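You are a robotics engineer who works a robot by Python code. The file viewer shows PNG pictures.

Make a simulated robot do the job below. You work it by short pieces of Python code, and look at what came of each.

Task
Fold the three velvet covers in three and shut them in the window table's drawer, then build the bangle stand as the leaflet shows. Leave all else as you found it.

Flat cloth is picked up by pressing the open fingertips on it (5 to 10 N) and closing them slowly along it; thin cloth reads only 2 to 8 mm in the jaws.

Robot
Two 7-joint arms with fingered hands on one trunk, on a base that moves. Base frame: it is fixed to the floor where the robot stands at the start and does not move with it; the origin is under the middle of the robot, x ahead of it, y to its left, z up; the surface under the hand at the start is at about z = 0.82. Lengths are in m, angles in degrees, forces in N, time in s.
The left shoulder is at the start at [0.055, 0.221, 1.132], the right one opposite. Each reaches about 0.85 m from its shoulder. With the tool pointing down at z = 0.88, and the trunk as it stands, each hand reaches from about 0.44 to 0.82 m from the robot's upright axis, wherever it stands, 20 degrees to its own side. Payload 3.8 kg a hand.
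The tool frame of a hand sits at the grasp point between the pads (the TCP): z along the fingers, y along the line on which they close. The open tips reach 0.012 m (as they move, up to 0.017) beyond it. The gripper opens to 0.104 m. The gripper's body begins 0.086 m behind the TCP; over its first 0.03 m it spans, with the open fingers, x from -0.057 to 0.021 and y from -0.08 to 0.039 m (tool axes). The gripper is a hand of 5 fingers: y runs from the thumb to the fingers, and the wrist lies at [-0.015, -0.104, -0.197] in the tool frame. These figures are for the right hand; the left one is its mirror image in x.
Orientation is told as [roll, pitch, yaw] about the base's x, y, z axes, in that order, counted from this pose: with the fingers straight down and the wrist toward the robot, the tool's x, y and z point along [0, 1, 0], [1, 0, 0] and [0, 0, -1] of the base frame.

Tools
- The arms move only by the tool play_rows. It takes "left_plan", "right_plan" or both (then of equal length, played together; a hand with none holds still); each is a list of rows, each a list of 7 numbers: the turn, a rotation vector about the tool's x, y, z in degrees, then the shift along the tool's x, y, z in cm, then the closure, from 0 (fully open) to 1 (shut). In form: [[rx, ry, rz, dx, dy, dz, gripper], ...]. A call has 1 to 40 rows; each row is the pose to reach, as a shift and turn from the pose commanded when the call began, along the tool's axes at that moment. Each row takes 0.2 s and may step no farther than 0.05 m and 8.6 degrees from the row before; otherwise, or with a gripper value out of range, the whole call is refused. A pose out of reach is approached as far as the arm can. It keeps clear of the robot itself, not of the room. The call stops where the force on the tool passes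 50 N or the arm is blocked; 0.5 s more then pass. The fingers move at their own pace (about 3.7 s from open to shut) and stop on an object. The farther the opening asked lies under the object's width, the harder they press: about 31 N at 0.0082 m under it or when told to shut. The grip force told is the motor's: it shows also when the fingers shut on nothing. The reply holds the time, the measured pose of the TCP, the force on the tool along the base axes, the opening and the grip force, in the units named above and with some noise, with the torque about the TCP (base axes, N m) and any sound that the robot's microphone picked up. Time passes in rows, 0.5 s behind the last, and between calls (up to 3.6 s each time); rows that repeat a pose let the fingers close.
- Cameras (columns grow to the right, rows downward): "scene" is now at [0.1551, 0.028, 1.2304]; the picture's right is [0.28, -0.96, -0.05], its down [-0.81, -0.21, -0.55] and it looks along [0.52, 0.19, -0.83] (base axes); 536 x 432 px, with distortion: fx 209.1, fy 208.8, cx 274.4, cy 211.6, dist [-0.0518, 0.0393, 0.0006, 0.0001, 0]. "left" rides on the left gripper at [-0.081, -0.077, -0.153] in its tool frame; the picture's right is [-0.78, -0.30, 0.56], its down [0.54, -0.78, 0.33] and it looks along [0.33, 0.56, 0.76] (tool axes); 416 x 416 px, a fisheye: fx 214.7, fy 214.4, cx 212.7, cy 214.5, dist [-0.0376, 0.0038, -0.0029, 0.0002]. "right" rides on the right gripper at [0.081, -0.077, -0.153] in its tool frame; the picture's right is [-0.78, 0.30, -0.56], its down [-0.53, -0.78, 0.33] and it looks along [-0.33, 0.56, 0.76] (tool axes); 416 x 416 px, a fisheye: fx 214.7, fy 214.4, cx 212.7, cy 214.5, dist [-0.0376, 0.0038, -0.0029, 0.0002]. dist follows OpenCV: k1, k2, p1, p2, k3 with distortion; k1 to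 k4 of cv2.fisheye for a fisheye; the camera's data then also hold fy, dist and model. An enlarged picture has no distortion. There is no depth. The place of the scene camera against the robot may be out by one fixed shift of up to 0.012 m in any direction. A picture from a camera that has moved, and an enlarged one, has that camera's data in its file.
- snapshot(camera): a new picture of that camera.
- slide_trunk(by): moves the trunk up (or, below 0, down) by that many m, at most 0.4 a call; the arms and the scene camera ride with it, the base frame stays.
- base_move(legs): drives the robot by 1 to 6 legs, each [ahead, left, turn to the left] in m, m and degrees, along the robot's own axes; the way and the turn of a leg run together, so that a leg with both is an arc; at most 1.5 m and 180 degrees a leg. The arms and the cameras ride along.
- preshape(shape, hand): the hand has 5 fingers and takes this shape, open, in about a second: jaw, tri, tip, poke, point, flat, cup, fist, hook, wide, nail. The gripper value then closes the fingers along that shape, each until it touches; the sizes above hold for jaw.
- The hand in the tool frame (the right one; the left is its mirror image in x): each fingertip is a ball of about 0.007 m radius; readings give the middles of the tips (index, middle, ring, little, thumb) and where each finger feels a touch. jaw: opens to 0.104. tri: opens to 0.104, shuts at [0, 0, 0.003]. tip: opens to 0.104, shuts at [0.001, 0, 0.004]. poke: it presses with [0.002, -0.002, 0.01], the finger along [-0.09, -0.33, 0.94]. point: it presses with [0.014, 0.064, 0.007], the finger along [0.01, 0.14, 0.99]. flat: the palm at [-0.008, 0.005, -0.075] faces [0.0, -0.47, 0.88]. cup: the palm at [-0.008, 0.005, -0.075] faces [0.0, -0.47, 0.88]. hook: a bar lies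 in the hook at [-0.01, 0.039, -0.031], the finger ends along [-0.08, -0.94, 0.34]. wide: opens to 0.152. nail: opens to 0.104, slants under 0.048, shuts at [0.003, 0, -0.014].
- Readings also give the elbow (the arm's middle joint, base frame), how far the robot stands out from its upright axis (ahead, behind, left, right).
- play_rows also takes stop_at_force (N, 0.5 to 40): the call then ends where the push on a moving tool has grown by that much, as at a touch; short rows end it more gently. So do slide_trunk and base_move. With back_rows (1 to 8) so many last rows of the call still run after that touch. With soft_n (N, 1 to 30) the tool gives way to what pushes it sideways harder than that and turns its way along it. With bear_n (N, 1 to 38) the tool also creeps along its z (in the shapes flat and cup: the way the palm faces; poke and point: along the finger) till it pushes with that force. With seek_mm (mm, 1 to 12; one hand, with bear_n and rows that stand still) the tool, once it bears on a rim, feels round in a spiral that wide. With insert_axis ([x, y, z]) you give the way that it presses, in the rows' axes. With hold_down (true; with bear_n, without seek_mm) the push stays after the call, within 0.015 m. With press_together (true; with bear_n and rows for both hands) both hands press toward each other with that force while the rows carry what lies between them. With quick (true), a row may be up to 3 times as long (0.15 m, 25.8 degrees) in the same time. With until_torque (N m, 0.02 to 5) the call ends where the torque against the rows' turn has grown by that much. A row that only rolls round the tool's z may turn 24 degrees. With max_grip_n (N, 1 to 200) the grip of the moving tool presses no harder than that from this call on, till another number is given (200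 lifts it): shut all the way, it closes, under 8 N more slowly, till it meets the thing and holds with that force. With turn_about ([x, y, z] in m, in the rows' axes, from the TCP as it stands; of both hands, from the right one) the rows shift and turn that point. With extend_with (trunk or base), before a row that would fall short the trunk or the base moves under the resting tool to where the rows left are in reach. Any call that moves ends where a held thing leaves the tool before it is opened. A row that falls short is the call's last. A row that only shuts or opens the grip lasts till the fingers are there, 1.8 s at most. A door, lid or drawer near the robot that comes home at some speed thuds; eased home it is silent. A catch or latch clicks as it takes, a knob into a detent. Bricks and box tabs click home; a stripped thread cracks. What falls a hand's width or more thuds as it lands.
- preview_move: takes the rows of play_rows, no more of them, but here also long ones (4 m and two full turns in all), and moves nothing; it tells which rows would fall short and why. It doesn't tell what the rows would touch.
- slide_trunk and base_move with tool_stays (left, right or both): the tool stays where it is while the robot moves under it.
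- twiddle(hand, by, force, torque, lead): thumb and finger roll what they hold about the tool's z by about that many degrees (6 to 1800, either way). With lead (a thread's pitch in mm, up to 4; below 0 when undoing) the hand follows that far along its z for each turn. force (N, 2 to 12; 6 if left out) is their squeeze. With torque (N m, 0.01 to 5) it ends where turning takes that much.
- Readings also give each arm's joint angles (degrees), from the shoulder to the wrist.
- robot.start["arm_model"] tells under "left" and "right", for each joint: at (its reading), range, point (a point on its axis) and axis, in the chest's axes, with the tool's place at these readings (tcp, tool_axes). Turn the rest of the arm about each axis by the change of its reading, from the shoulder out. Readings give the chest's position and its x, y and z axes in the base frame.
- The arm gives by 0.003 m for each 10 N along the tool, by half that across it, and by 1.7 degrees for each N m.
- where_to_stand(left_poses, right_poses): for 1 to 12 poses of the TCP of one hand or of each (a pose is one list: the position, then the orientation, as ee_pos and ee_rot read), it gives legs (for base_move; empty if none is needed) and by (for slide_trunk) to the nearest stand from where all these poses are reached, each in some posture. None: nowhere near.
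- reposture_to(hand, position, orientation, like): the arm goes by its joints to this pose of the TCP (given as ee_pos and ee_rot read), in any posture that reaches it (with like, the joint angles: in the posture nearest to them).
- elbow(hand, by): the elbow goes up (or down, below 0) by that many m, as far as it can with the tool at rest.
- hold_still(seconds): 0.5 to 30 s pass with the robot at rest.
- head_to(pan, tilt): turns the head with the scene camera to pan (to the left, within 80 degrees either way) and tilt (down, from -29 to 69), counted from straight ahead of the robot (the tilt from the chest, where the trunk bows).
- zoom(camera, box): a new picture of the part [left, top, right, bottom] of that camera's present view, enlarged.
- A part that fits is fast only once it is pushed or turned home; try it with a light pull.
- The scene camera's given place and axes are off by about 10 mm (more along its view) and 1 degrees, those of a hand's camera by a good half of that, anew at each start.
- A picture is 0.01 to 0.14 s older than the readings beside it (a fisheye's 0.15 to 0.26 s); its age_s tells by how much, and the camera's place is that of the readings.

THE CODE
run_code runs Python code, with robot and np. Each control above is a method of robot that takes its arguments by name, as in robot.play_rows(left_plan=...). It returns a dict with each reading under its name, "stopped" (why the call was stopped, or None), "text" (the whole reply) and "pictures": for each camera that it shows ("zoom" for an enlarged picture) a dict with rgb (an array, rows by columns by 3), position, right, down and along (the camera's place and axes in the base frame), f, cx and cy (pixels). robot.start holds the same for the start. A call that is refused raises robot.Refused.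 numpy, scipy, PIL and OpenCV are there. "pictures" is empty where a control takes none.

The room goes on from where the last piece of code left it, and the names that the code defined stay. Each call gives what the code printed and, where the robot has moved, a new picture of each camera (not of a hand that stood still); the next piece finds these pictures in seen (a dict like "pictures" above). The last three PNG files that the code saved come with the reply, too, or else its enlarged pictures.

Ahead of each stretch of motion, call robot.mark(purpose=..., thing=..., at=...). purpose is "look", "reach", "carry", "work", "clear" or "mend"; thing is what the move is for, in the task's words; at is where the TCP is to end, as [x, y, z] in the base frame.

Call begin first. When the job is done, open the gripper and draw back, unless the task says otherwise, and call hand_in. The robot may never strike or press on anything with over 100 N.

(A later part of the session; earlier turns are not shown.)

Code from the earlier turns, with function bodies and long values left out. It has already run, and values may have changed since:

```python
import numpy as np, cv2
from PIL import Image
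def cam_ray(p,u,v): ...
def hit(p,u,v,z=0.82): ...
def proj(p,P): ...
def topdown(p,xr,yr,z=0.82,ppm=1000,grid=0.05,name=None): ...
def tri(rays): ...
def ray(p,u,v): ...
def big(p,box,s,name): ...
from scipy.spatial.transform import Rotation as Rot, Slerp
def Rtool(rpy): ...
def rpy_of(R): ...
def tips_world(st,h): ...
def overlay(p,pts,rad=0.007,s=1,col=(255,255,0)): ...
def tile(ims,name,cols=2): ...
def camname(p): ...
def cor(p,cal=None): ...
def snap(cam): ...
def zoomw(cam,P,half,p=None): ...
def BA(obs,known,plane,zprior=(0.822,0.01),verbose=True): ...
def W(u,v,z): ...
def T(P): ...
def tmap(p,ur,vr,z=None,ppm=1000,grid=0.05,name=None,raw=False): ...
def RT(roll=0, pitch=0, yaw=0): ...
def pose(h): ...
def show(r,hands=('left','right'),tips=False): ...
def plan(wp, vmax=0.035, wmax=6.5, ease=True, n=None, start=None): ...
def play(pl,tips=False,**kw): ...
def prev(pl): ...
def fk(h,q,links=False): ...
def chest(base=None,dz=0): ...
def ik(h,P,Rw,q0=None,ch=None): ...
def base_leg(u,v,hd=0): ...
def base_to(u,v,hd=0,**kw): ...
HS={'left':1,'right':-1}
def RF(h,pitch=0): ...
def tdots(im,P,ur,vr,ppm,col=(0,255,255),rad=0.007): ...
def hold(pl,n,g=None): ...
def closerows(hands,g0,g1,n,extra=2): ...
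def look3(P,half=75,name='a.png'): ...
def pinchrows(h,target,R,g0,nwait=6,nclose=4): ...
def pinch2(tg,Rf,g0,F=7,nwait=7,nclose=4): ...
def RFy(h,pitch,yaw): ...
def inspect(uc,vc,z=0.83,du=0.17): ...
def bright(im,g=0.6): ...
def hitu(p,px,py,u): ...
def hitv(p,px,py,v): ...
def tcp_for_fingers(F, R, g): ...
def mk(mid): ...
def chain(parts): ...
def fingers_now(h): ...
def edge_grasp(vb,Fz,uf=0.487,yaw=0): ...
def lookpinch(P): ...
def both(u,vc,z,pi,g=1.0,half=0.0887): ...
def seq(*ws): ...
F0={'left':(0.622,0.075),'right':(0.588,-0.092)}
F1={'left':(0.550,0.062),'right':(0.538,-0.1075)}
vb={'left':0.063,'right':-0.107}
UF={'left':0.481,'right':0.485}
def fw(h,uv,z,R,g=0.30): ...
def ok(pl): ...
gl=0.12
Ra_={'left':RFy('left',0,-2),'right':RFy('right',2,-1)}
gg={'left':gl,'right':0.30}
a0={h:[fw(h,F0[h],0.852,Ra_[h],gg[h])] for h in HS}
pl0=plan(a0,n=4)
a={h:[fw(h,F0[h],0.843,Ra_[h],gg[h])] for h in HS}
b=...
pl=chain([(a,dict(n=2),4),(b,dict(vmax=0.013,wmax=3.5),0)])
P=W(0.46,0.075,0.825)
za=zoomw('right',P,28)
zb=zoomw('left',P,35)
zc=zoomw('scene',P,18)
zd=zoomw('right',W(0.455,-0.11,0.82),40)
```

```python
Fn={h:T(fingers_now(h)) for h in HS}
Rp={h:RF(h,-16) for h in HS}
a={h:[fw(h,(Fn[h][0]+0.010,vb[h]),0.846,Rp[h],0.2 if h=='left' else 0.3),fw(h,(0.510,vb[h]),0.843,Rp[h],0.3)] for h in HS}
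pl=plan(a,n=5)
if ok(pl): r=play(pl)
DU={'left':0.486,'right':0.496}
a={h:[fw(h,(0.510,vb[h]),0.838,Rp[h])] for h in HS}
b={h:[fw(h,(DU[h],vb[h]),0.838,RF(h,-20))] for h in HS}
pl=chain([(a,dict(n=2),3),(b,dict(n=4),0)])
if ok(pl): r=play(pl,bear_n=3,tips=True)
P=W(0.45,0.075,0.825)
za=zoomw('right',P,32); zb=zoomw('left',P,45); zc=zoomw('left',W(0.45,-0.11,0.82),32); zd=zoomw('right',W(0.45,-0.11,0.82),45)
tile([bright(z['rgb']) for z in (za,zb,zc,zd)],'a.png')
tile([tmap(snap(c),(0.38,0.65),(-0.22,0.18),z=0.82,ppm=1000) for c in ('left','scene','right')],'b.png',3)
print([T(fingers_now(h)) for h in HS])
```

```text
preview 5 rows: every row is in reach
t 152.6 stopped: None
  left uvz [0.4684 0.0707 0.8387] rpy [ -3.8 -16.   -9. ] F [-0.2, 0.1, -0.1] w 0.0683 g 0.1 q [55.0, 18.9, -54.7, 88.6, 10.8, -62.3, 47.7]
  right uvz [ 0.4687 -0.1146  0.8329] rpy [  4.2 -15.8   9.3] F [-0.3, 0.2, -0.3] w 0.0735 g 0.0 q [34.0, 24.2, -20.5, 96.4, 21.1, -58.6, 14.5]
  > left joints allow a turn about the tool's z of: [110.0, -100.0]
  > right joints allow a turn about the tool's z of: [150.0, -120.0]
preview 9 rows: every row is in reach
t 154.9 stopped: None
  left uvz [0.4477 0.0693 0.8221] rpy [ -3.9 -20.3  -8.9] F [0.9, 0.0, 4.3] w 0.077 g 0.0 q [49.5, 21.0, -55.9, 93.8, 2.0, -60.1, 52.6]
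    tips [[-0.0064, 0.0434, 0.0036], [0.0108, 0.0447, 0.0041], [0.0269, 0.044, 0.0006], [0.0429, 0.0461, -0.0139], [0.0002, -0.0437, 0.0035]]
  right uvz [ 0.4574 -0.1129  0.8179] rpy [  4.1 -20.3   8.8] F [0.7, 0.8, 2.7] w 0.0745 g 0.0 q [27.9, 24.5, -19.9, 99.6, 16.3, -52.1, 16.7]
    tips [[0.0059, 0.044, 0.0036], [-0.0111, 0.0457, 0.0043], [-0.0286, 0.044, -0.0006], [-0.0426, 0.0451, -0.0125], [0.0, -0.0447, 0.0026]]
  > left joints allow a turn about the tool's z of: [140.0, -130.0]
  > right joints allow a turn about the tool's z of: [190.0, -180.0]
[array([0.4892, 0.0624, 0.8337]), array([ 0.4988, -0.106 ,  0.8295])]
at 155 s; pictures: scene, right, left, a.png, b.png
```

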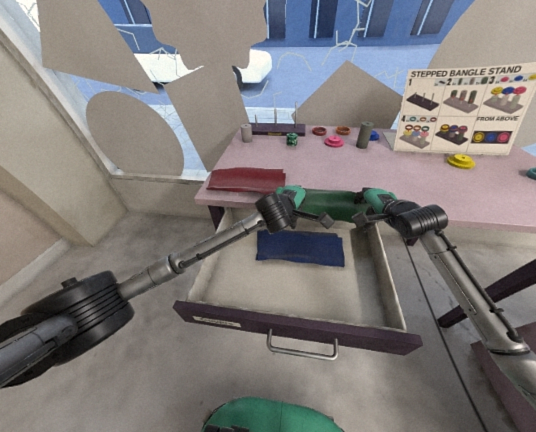

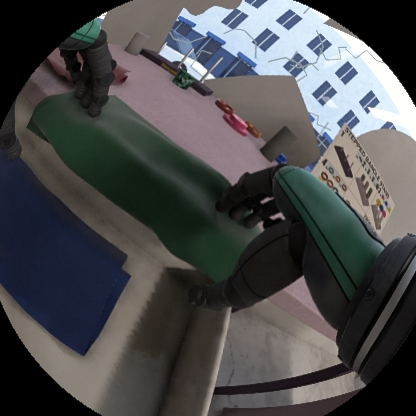

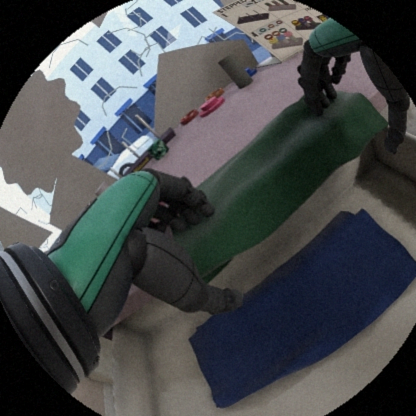

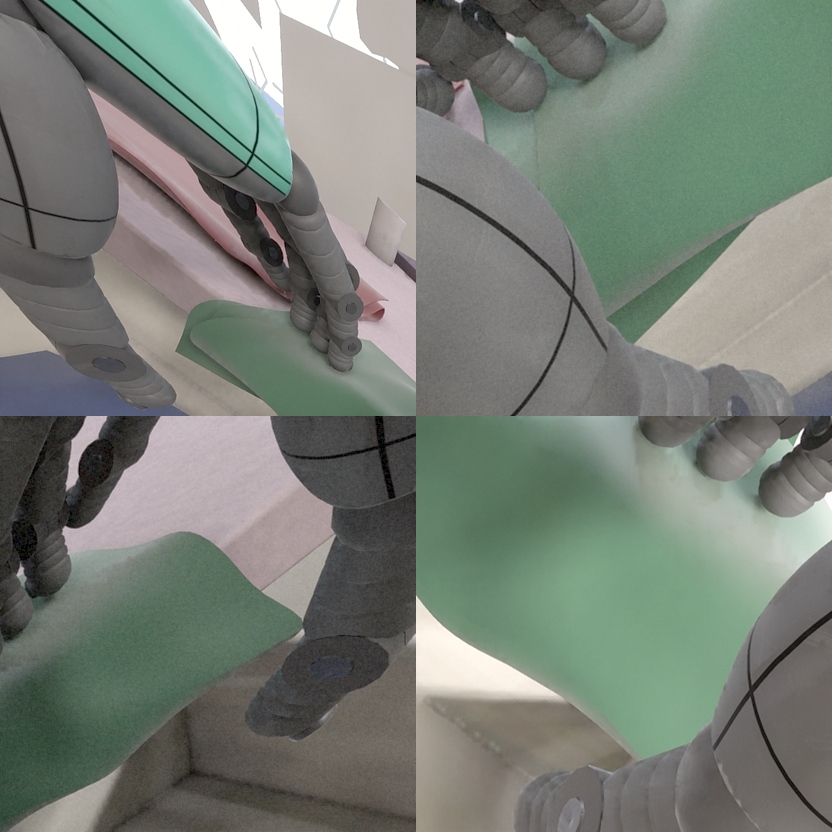

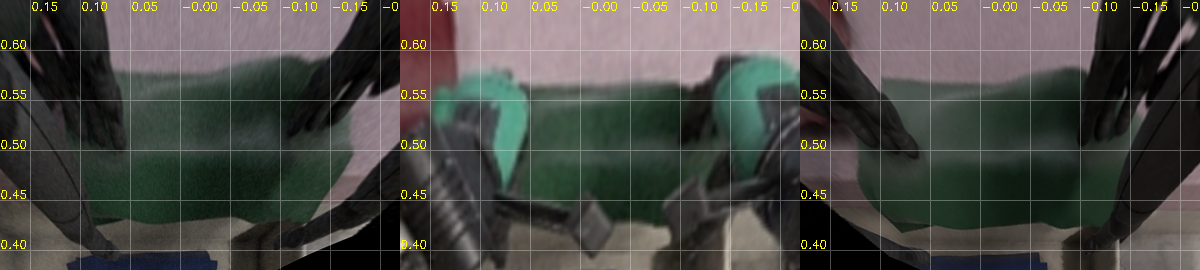

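```python
print(hitv(za,176,351,0.112),hitv(za,176,351,0.12),hitv(za,260,396,0.06))
print(hitv(zc,304,625-416,-0.148),hitv(zc,304,625-416,-0.14),hitv(zc,190,700-416,-0.10))
def edge_grasp(vb,Fz,uf=0.487,pit=-49):
    def wpF(u,dz,pi,g): return {h:[(tcp_for_fingers(W(u,vb[h],Fz[h]+dz),RF(h,pi),g),RF(h,pi),g)] for h in HS}
    gB=1-((uf-0.456)/np.cos(np.radians(pit))-0.014)/0.104
    gA=min(gB,0.42); nB=max(1,int(np.ceil((gB-gA)/0.053))); nC=int(np.ceil((0.94-gB)/0.05))
    A=wpF(uf,0.004,pit,gA); B=wpF(uf,0.004,pit,gB); C=wpF(0.463,0.008,-46,0.94)
    pl=chain([(A,dict(n=6,ease=False),0),(B,dict(n=nB,ease=False),0),(C,dict(n=nC,ease=False),0)])
    for k in pl: pl[k]+=[pl[k][-1][:6]+[1.0]]*2
    return pl
Fz={h:fingers_now(h)[2] for h in HS}
pl=edge_grasp(vb,Fz,0.495,-52); ok(pl)
p_,R_=pose('right')
for row in pl['right_plan']:
    P=p_+R_@np.array(row[3:6])/100; Rm=R_@Rot.from_rotvec(np.radians(row[:3])).as_matrix(); y=0.104*(1-row[6])/2+0.007
    print(T(P+Rm@[0,-y,0.003]),T(P+Rm@[0,-0.05-0.3*y*0.5,-0.05]),round(row[6],2))
```

```text
[0.4406 0.112  0.794 ] [0.4461 0.12   0.7878] [0.4377 0.06   0.8078]
[ 0.4431 -0.148   0.8029] [ 0.4369 -0.14    0.8093] [ 0.4293 -0.1     0.8203]
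preview 19 rows: every row is in reach
[ 0.4232 -0.1192  0.7948] [ 0.3879 -0.1251  0.8364] 0.32
[ 0.4282 -0.1191  0.7903] [ 0.3885 -0.1252  0.828 ] 0.34
[ 0.4334 -0.119   0.7861] [ 0.3897 -0.1252  0.8194] 0.36
[ 0.4387 -0.1189  0.7823] [ 0.3915 -0.1252  0.8109] 0.38
[ 0.4442 -0.1188  0.7788] [ 0.3939 -0.1252  0.8023] 0.4
[ 0.4497 -0.1187  0.7758] [ 0.397  -0.1252  0.7939] 0.42
[ 0.453  -0.1178  0.7801] [ 0.3988 -0.1247  0.7963] 0.47
[ 0.4562 -0.117   0.7844] [ 0.4007 -0.1243  0.7988] 0.53
[ 0.4552 -0.1162  0.7889] [ 0.3986 -0.1238  0.8024] 0.57
[ 0.4542 -0.1155  0.7933] [ 0.3966 -0.1234  0.8059] 0.62
[ 0.4533 -0.1147  0.7978] [ 0.3945 -0.123   0.8095] 0.66
[ 0.4524 -0.114   0.8022] [ 0.3924 -0.1225  0.813 ] 0.71
[ 0.4515 -0.1132  0.8065] [ 0.3904 -0.1221  0.8166] 0.76
[ 0.4507 -0.1125  0.8109] [ 0.3884 -0.1217  0.8201] 0.8
[ 0.45   -0.1117  0.8152] [ 0.3864 -0.1212  0.8236] 0.85
[ 0.4492 -0.111   0.8194] [ 0.3844 -0.1208  0.8271] 0.89
[ 0.4486 -0.1102  0.8237] [ 0.3824 -0.1204  0.8307] 0.94
[ 0.4507 -0.1097  0.8259] [ 0.3828 -0.1203  0.831 ] 1.0
[ 0.4507 -0.1097  0.8259] [ 0.3828 -0.1203  0.831 ] 1.0
at 155 s; pictures: scene
```

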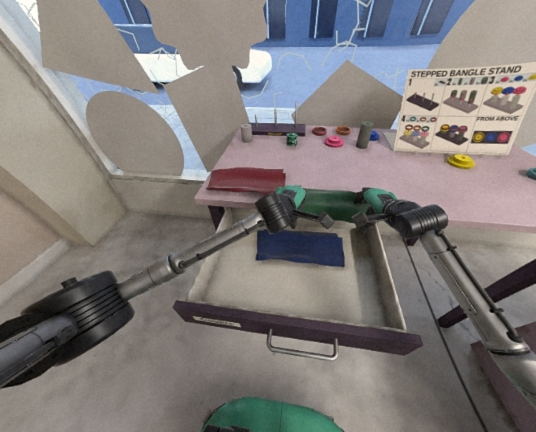

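```python
robot.mark(purpose='reach',thing='green velvet cover',at=W(0.453,-0.109,0.832).tolist())
r=play(pl,tips=True)
lookpinch(None)
```

```text
t 160.1 stopped: None
  left uvz [0.4528 0.0646 0.8346] rpy [ -4.2 -45.8  -9.1] F [-0.2, -0.9, -0.1] w 0.0056 g 30.9 q [38.2, 20.8, -55.9, 95.0, -39.6, -46.2, 72.3]
    tips [[-0.0062, 0.0165, 0.0053], [0.0107, 0.0046, 0.0011], [0.0272, 0.0052, 0.0012], [0.0436, 0.0064, -0.0116], [-0.0057, 0.0026, -0.002]]
  right uvz [ 0.453  -0.1087  0.8313] rpy [  3.9 -45.6   9.4] F [-0.3, 0.5, 0.2] w 0.0101 g 13.8 q [12.7, 17.8, -13.6, 103.5, -4.8, -21.4, 19.0]
    tips [[0.0063, 0.0108, 0.004], [-0.0103, 0.0129, 0.0024], [-0.0273, 0.0089, 0.0021], [-0.0426, 0.01, -0.012], [0.0016, -0.0042, 0.0003]]
  > left_mean force: [-0.12, -0.74, -0.26]
  > right_mean force: [-0.32, 0.69, 0.1]
  > left joints allow a turn about the tool's z of: [100.0, -80.0]
  > right joints allow a turn about the tool's z of: [20.0, -50.0]
at 160 s; pictures: scene, right, left, a.png
```

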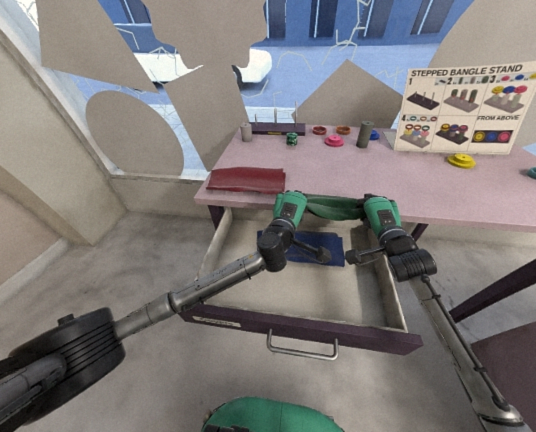

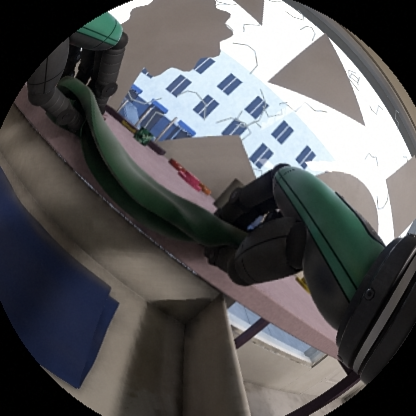

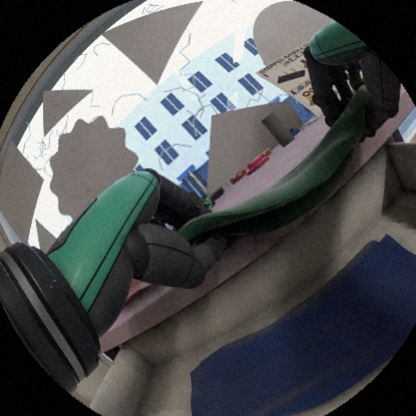

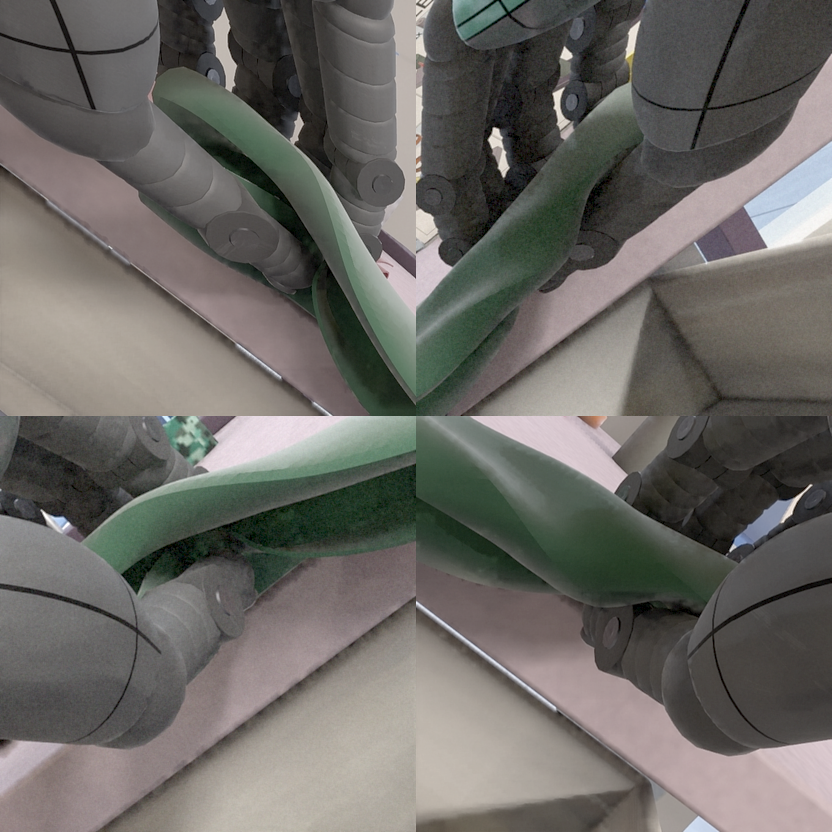

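```python
za=zoomw('right',W(0.455,0.02,0.82),42); zb=zoomw('left',W(0.455,0.04,0.82),45); zc=zoomw('left',W(0.455,-0.06,0.82),42); zd=zoomw('right',W(0.455,-0.07,0.82),50)
tile([bright(z['rgb'],0.45) for z in (za,zb,zc,zd)],'a.png')
```

```text
at 160 s; pictures: a.png
```

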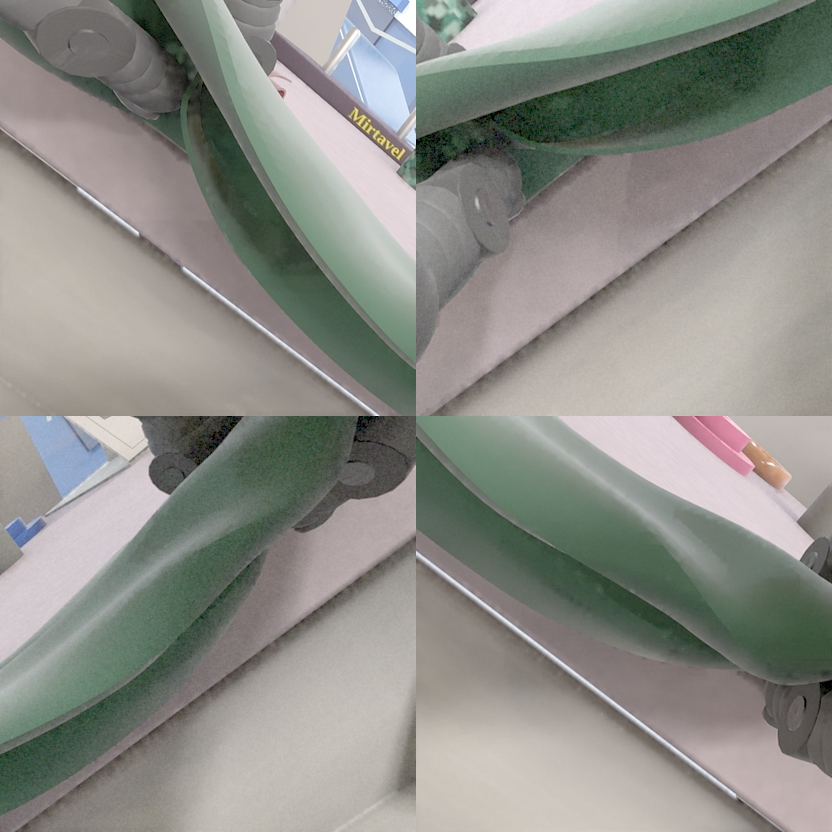

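```python
robot.mark(purpose='carry',thing='green velvet cover',at=W(0.25,-0.035,0.745).tolist())
hg=0.0865; vg=-0.022
wp=seq(both(0.452,vg,0.875,-38,1.0,hg),both(0.415,vg+0.012,0.915,-24,1.0,hg))
pl=plan(wp,vmax=0.015)
if ok(pl): r=play(pl,tips=True)
P=W(0.42,vg,0.87)
zs=zoomw('scene',P,60); zl=zoomw('left',P,80); zr=zoomw('right',P,80)
tile([bright(z['rgb'],0.65) for z in (zl,zr,zs)],'a.png')
```

```text
preview 9 rows: every row is in reach
t 162.4 stopped: None
  left uvz [0.4155 0.077  0.9193] rpy [ -4.  -23.6  -9. ] F [0.0, -0.5, -0.5] w 0.0028 g 30.8 q [49.8, 23.2, -49.6, 110.3, 4.3, -73.3, 47.6]
    tips [[-0.0062, 0.0157, 0.0059], [0.0117, 0.0052, 0.0025], [0.0263, 0.0031, 0.001], [0.0428, 0.0047, -0.0119], [-0.0053, 0.004, -0.0021]]
  right uvz [ 0.4155 -0.0962  0.9155] rpy [  4.2 -24.1   8.6] F [0.0, 0.5, -0.5] w 0.0077 g 14.0 q [26.8, 24.2, -16.2, 118.2, 14.1, -66.5, 19.0]
    tips [[0.0069, 0.0112, 0.0043], [-0.0107, 0.0114, 0.0028], [-0.0262, 0.0066, 0.0006], [-0.0418, 0.0087, -0.0126], [0.0016, -0.0042, 0.0003]]
  > left joints allow a turn about the tool's z of: [220.0, -90.0]
  > right joints allow a turn about the tool's z of: [110.0, -210.0]
at 163 s; pictures: scene, right, left, a.png
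```

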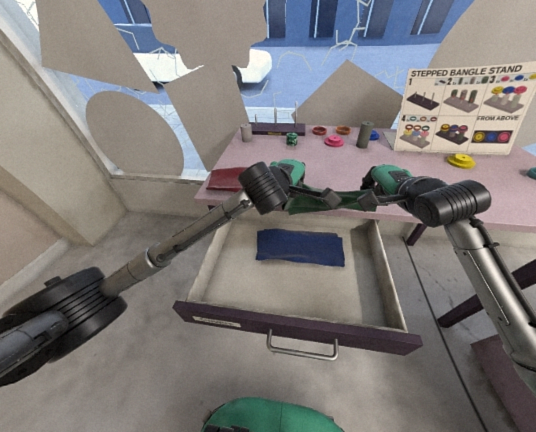

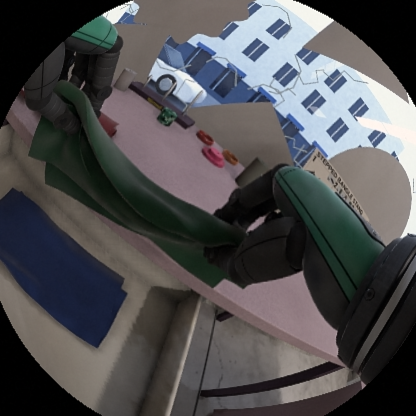

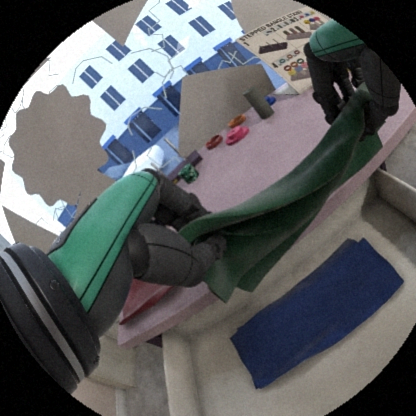

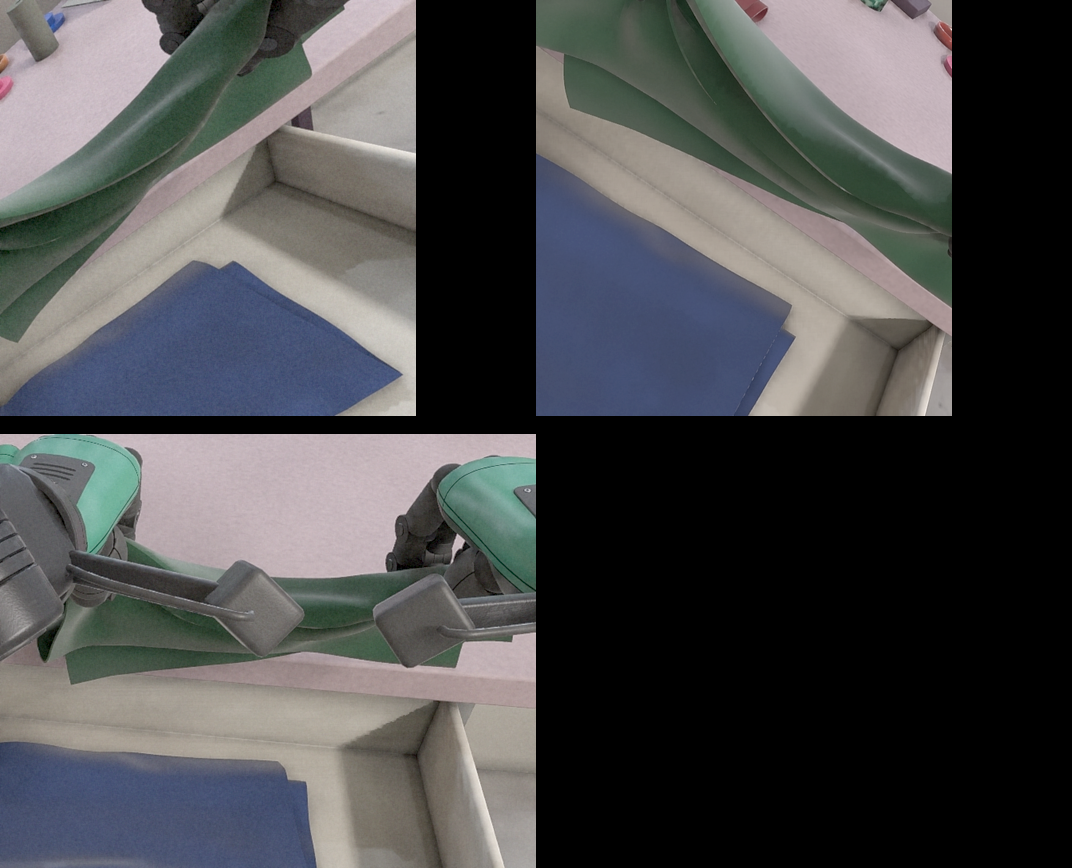

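```python
for a,b in [((zs,456,667-434),(zl,311,74)),((zs,71,683-434),(zr,570-536,107))]:
    X,e=tri([ray(cor(a[0]),*a[1:]),ray(cor(b[0]),*b[1:])]); print(T(X),np.round(e,4))
wp=seq(both(0.36,0.025,0.885,-18,1.0,hg),both(0.322,0.05,0.815,-12,1.0,hg),both(0.290,0.052,0.772,-6,1.0,hg),both(0.254,0.052,0.744,0,1.0,hg))
pl=plan(wp,vmax=0.017)
if ok(pl): r=play(pl)
zl,zr,zs=inspect(0.30,0.05,z=0.725,du=0.14)
```

```text
[ 0.4208 -0.1294  0.8726] [0.002 0.002]
[0.4224 0.0934 0.8275] [0.0004 0.0004]
preview 17 rows: every row is in reach
t 166.8 stopped: None
  left uvz [0.2541 0.1379 0.7474] rpy [-4.3 -0.2 -9.1] F [0.0, 0.1, 0.4] w 0.0028 g 30.7 q [26.1, 40.5, -50.6, 123.8, 11.8, -72.3, 53.8]
  right uvz [ 0.2532 -0.0355  0.7438] rpy [3.9 0.  9.1] F [0.2, 0.5, -0.5] w 0.008 g 14.2 q [5.1, 23.4, -26.6, 124.7, 5.9, -73.8, 28.5]
  > left joints allow a turn about the tool's z of: [230.0, -80.0]
  > right joints allow a turn about the tool's z of: [80.0, -230.0]
at 167 s; pictures: scene, right, left, a.png, b.png
```

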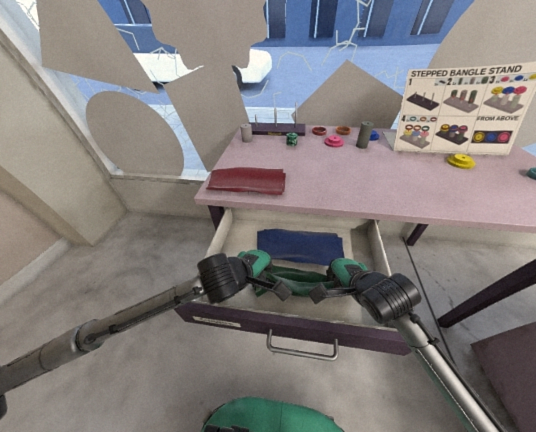

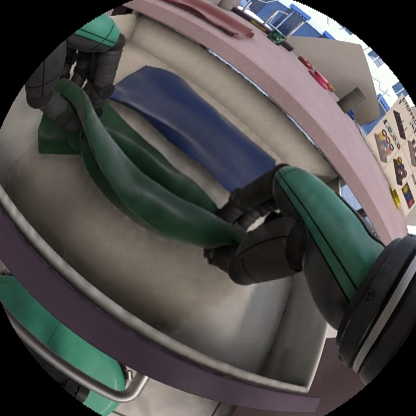

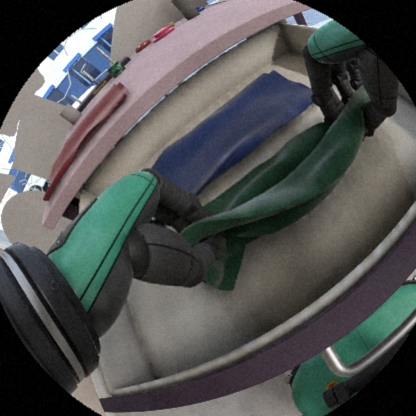

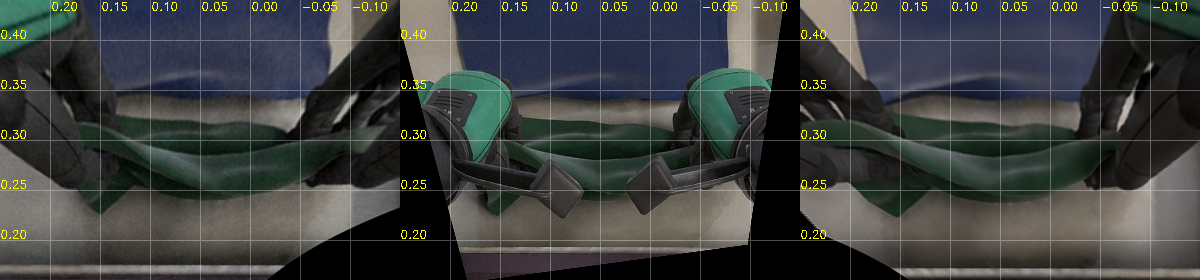

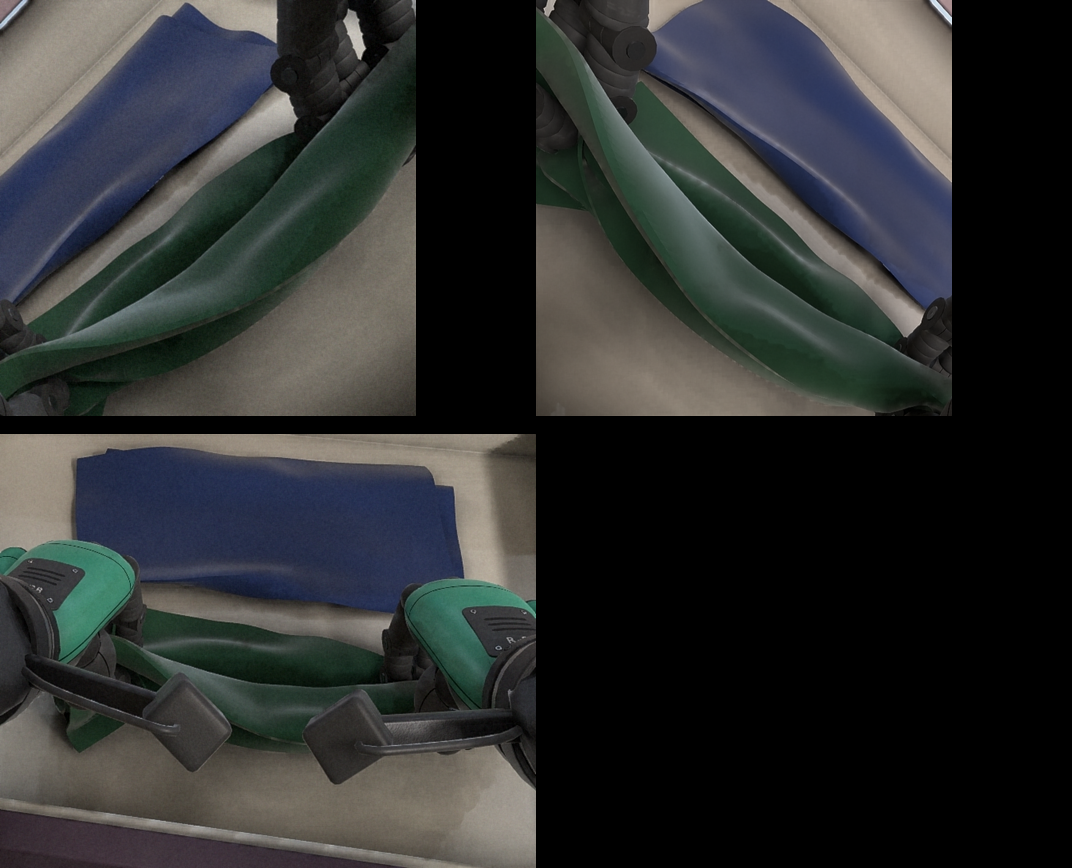

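```python
P=W(0.25,0.15,0.725)
za=zoomw('right',P,32); zb=zoomw('left',P,50); zc=zoomw('scene',P,22); zd=zoomw('left',W(0.27,-0.04,0.73),32)
tile([bright(z['rgb'],0.5) for z in (za,zb,zc,zd)],'a.png')
```

```text
at 167 s; pictures: a.png
```

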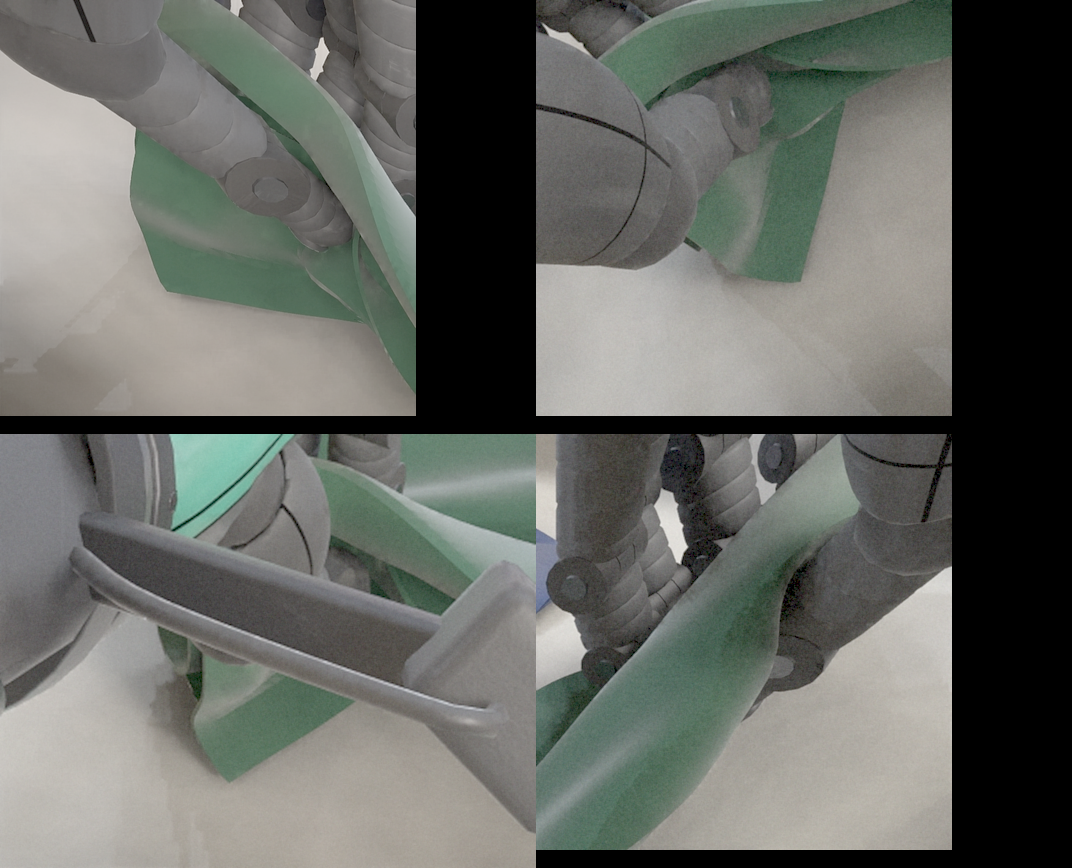

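```python
robot.mark(purpose='mend',thing='green velvet cover',at=W(0.254,-0.035,0.744).tolist())
wp=seq(both(0.285,0.052,0.785,-10,1.0,hg),both(0.335,0.052,0.818,-32,1.0,hg))
pl=plan(wp,vmax=0.017)
if ok(pl): r=play(pl)
P=W(0.34,0.05,0.77)
zs=zoomw('scene',P,65); zl=zoomw('left',P,85); zr=zoomw('right',P,85); za=zoomw('right',W(0.34,0.15,0.78),35)
tile([bright(z['rgb'],0.6) for z in (zl,zr,zs,za)],'a.png')
```

```text
preview 9 rows: every row is in reach
t 169.0 stopped: None
  left uvz [0.3352 0.1384 0.8222] rpy [ -3.6 -31.7  -8.8] F [0.1, -0.1, -1.0] w 0.0028 g 30.4 q [24.9, 40.3, -51.0, 123.9, -20.7, -58.0, 62.9]
  right uvz [ 0.3348 -0.0342  0.8174] rpy [  3.8 -31.6   8.9] F [-0.2, 0.6, -0.4] w 0.0077 g 13.7 q [2.9, 22.0, -26.0, 124.6, -16.6, -46.8, 33.5]
  > left joints allow a turn about the tool's z of: [300.0, -100.0]
  > right joints allow a turn about the tool's z of: [30.0, -290.0]
at 170 s; pictures: scene, right, left, a.png
```

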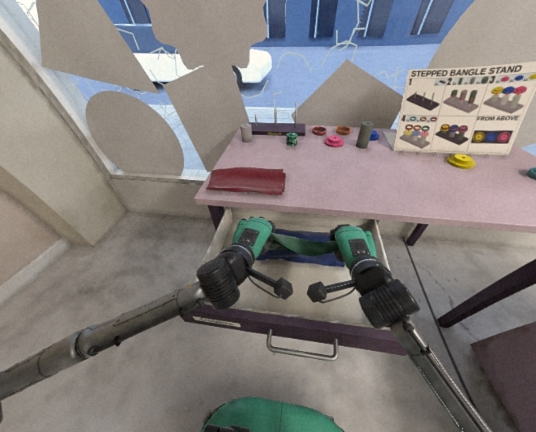

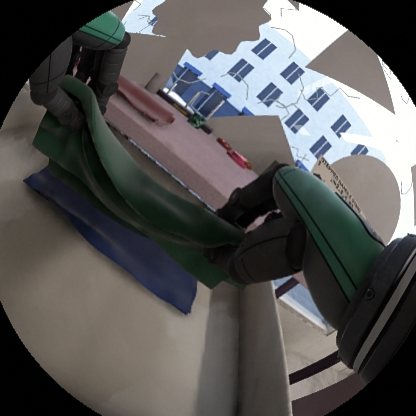

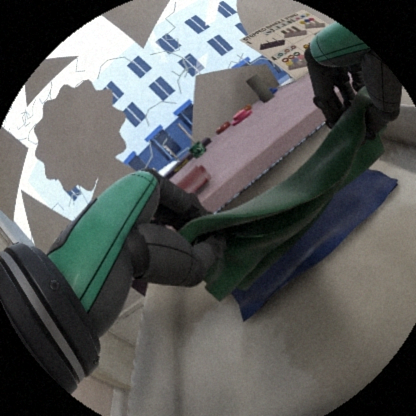

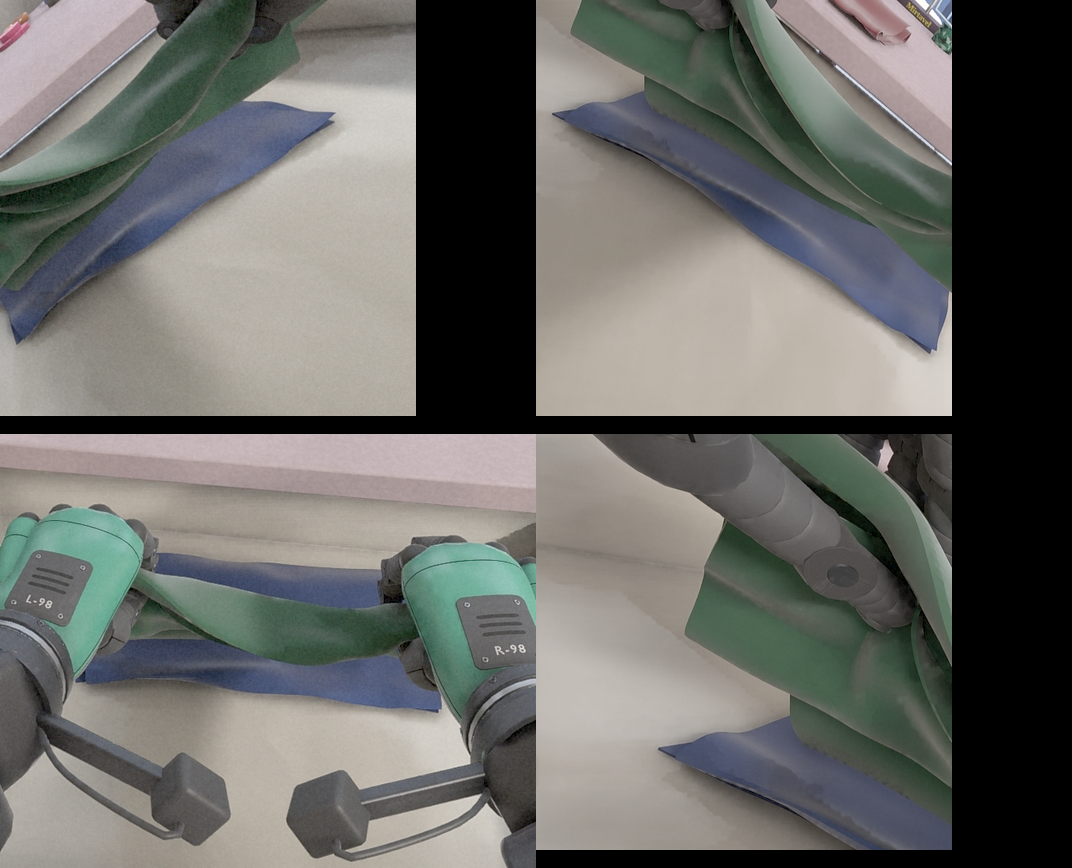

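```python
zb=zoomw('left',W(0.34,0.15,0.77),45)
Lc=snap('left')
X,e=tri([ray(cor(za),148,201),ray(cor(Lc),219,300)]); print(T(X),e)
print(hitv(za,148,201,0.16),hitv(za,148,201,0.175))
X,e=tri([ray(cor(zl),299,58),ray(cor(snap('right')),211,289)]); print(T(X),e)
Image.fromarray(bright(zb['rgb'])).save('a.png')
```

```text
[0.3176 0.1638 0.7865] [0.0017313883907684477, 0.0017313883907684807]
[0.3127 0.16   0.7883] [0.3268 0.175  0.7766]
[ 0.348  -0.0685  0.7702] [0.00180261232448189, 0.0018026123244819622]
at 170 s; pictures: a.png
```

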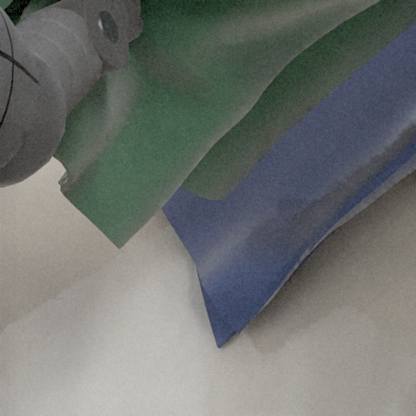

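```python
wp=seq(both(0.385,0.052,0.795,-34,1.0,hg),both(0.385,0.052,0.762,-34,1.0,hg),both(0.335,0.052,0.750,-27,1.0,hg),both(0.295,0.052,0.743,-15,1.0,hg))
pl=plan(wp,vmax=0.015)
if ok(pl): r=play(pl)
P=W(0.32,0.05,0.73)
zs=zoomw('scene',P,65); zl=zoomw('left',P,85); zb=zoomw('left',W(0.30,0.15,0.73),50); za=zoomw('right',W(0.30,0.15,0.73),35)
tile([bright(z['rgb'],0.6) for z in (zl,zb,zs,za)],'a.png')
```

```text
preview 15 rows: every row is in reach
t 173.7 stopped: None
  left uvz [0.2949 0.1382 0.7467] rpy [ -4.  -15.2  -9.2] F [0.0, 0.1, 0.0] w 0.0028 g 31.1 q [24.3, 40.6, -53.2, 120.3, -6.4, -60.7, 59.7]
  right uvz [ 0.2959 -0.0346  0.7433] rpy [  4.  -15.3   9.2] F [0.0, 0.2, -0.3] w 0.0077 g 13.9 q [3.0, 24.3, -28.1, 120.9, -5.9, -55.5, 32.5]
  > left joints allow a turn about the tool's z of: [250.0, -100.0]
  > right joints allow a turn about the tool's z of: [50.0, -260.0]
at 174 s; pictures: scene, right, left, a.png
```

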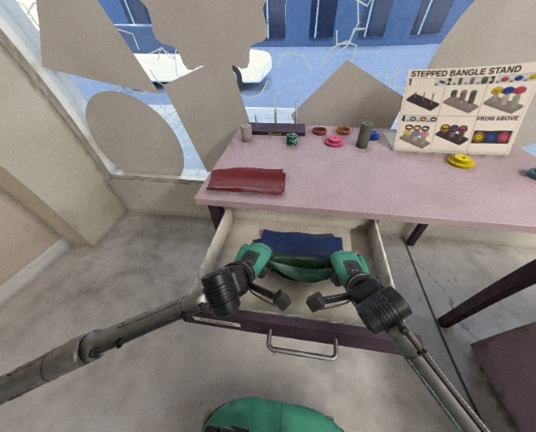

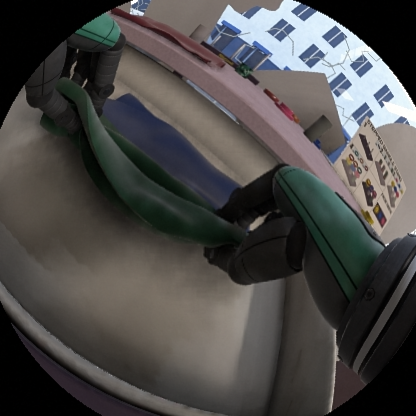

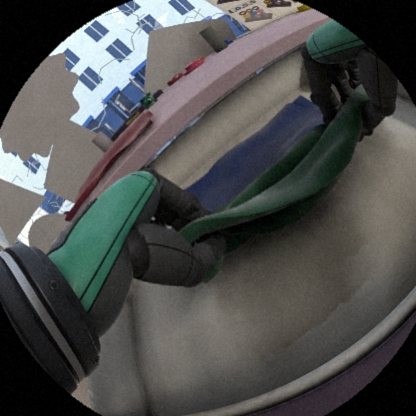

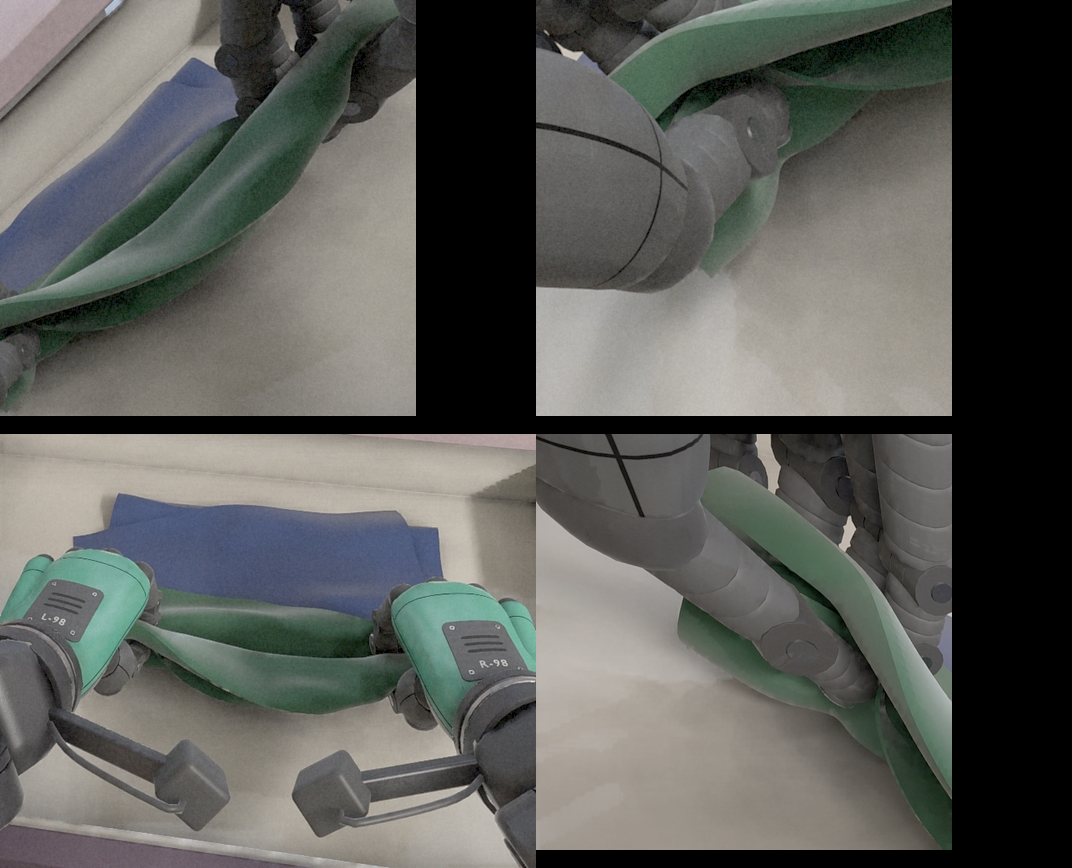

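```python
wp=seq(both(0.275,0.052,0.742,-7,1.0,hg),both(0.255,0.052,0.741,0,1.0,hg))
pl=plan(wp,vmax=0.012,wmax=4)
if ok(pl):
    r=play(pl)
    robot.mark(purpose='clear',thing='green velvet cover',at=W(0.33,0.0,0.875).tolist())
    a=seq(both(0.254,0.052,0.746,0,0.22,hg))
    b=seq(both(0.256,0.052,0.785,0,0.2,0.09),both(0.33,0.075,0.875,-4,0.3,0.10))
    pl=chain([(a,dict(n=14,ease=False),0),(b,dict(vmax=0.025),0)])
    if ok(pl): r=play(pl)
zl,zr,zs=inspect(0.33,0.05,z=0.727,du=0.17)
```

```text
preview 6 rows: every row is in reach
t 175.3 stopped: None
  left uvz [0.2547 0.139  0.7448] rpy [-3.8  0.  -9. ] F [-0.1, 0.1, 0.3] w 0.0024 g 31.2 q [26.9, 40.7, -51.5, 123.2, 11.9, -72.3, 54.2]
  right uvz [ 0.255  -0.0346  0.7408] rpy [3.9 0.  8.9] F [0.0, 0.2, 0.0] w 0.0077 g 14.4 q [5.9, 24.1, -27.5, 123.9, 6.1, -73.3, 29.6]
  > left joints allow a turn about the tool's z of: [230.0, -80.0]
  > right joints allow a turn about the tool's z of: [80.0, -230.0]
preview 23 rows: every row is in reach
t 183.3 stopped: None
  left uvz [0.3314 0.1754 0.8796] rpy [-4.2 -3.9 -9.1] F [-0.2, 0.1, -0.3] w 0.0717 g 0.0 q [41.8, 41.5, -39.6, 123.5, 30.3, -81.6, 44.5]
  right uvz [ 0.3297 -0.0256  0.875 ] rpy [ 3.9 -4.1  9.1] F [-0.2, 0.2, -0.3] w 0.0711 g 0.0 q [28.1, 17.4, -25.1, 122.5, 12.7, -90.8, 25.7]
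  > left joints allow a turn about the tool's z of: [220.0, -50.0]
  > right joints allow a turn about the tool's z of: [60.0, -220.0]
at 183 s; pictures: scene, right, left, a.png, b.png
```

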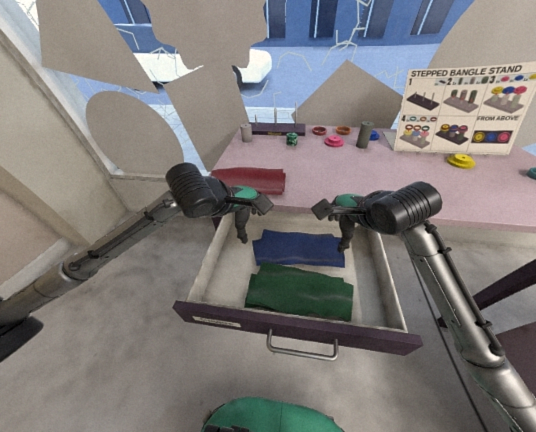

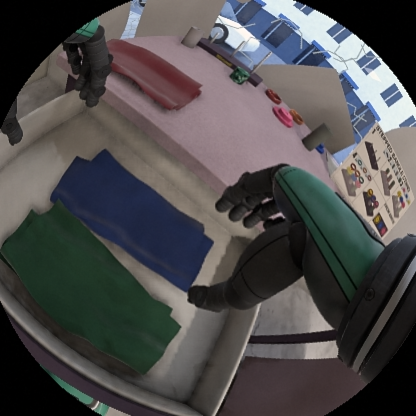

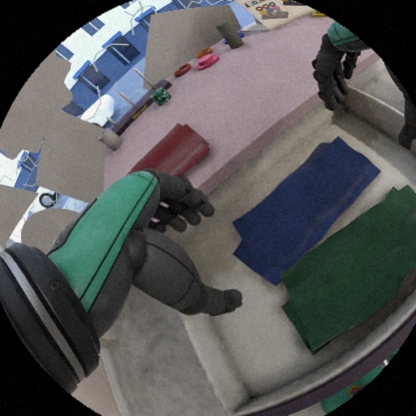

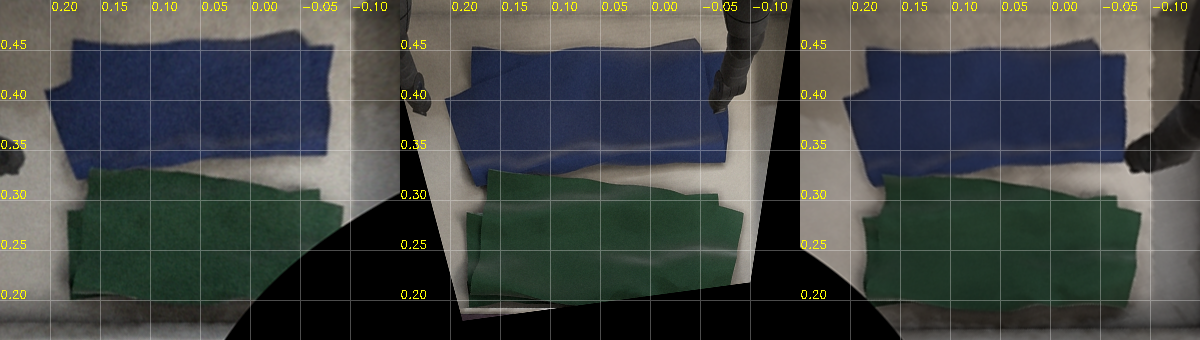

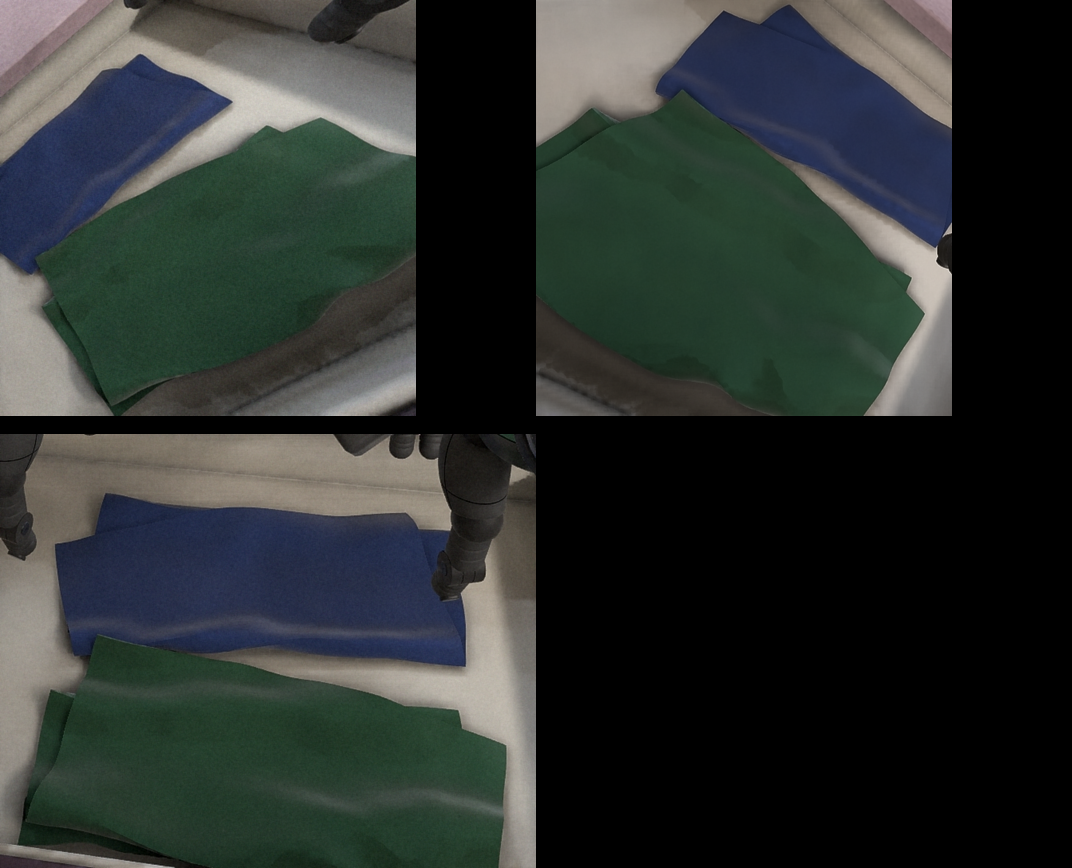

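```python
P=W(0.40,0.18,0.722)
za=zoomw('left',P,40); zb=zoomw('right',P,28); zc=zoomw('scene',P,22)
ur,vr=(0.28,0.50),(0.08,0.28)
tile([bright(tmap(z,ur,vr,z=0.722,ppm=1800,grid=0.02),0.6) for z in (za,zc,zb)],'a.png',3)
tile([bright(z['rgb'],0.6) for z in (za,zb,zc)],'b.png')
```

```text
at 183 s; pictures: a.png, b.png
```

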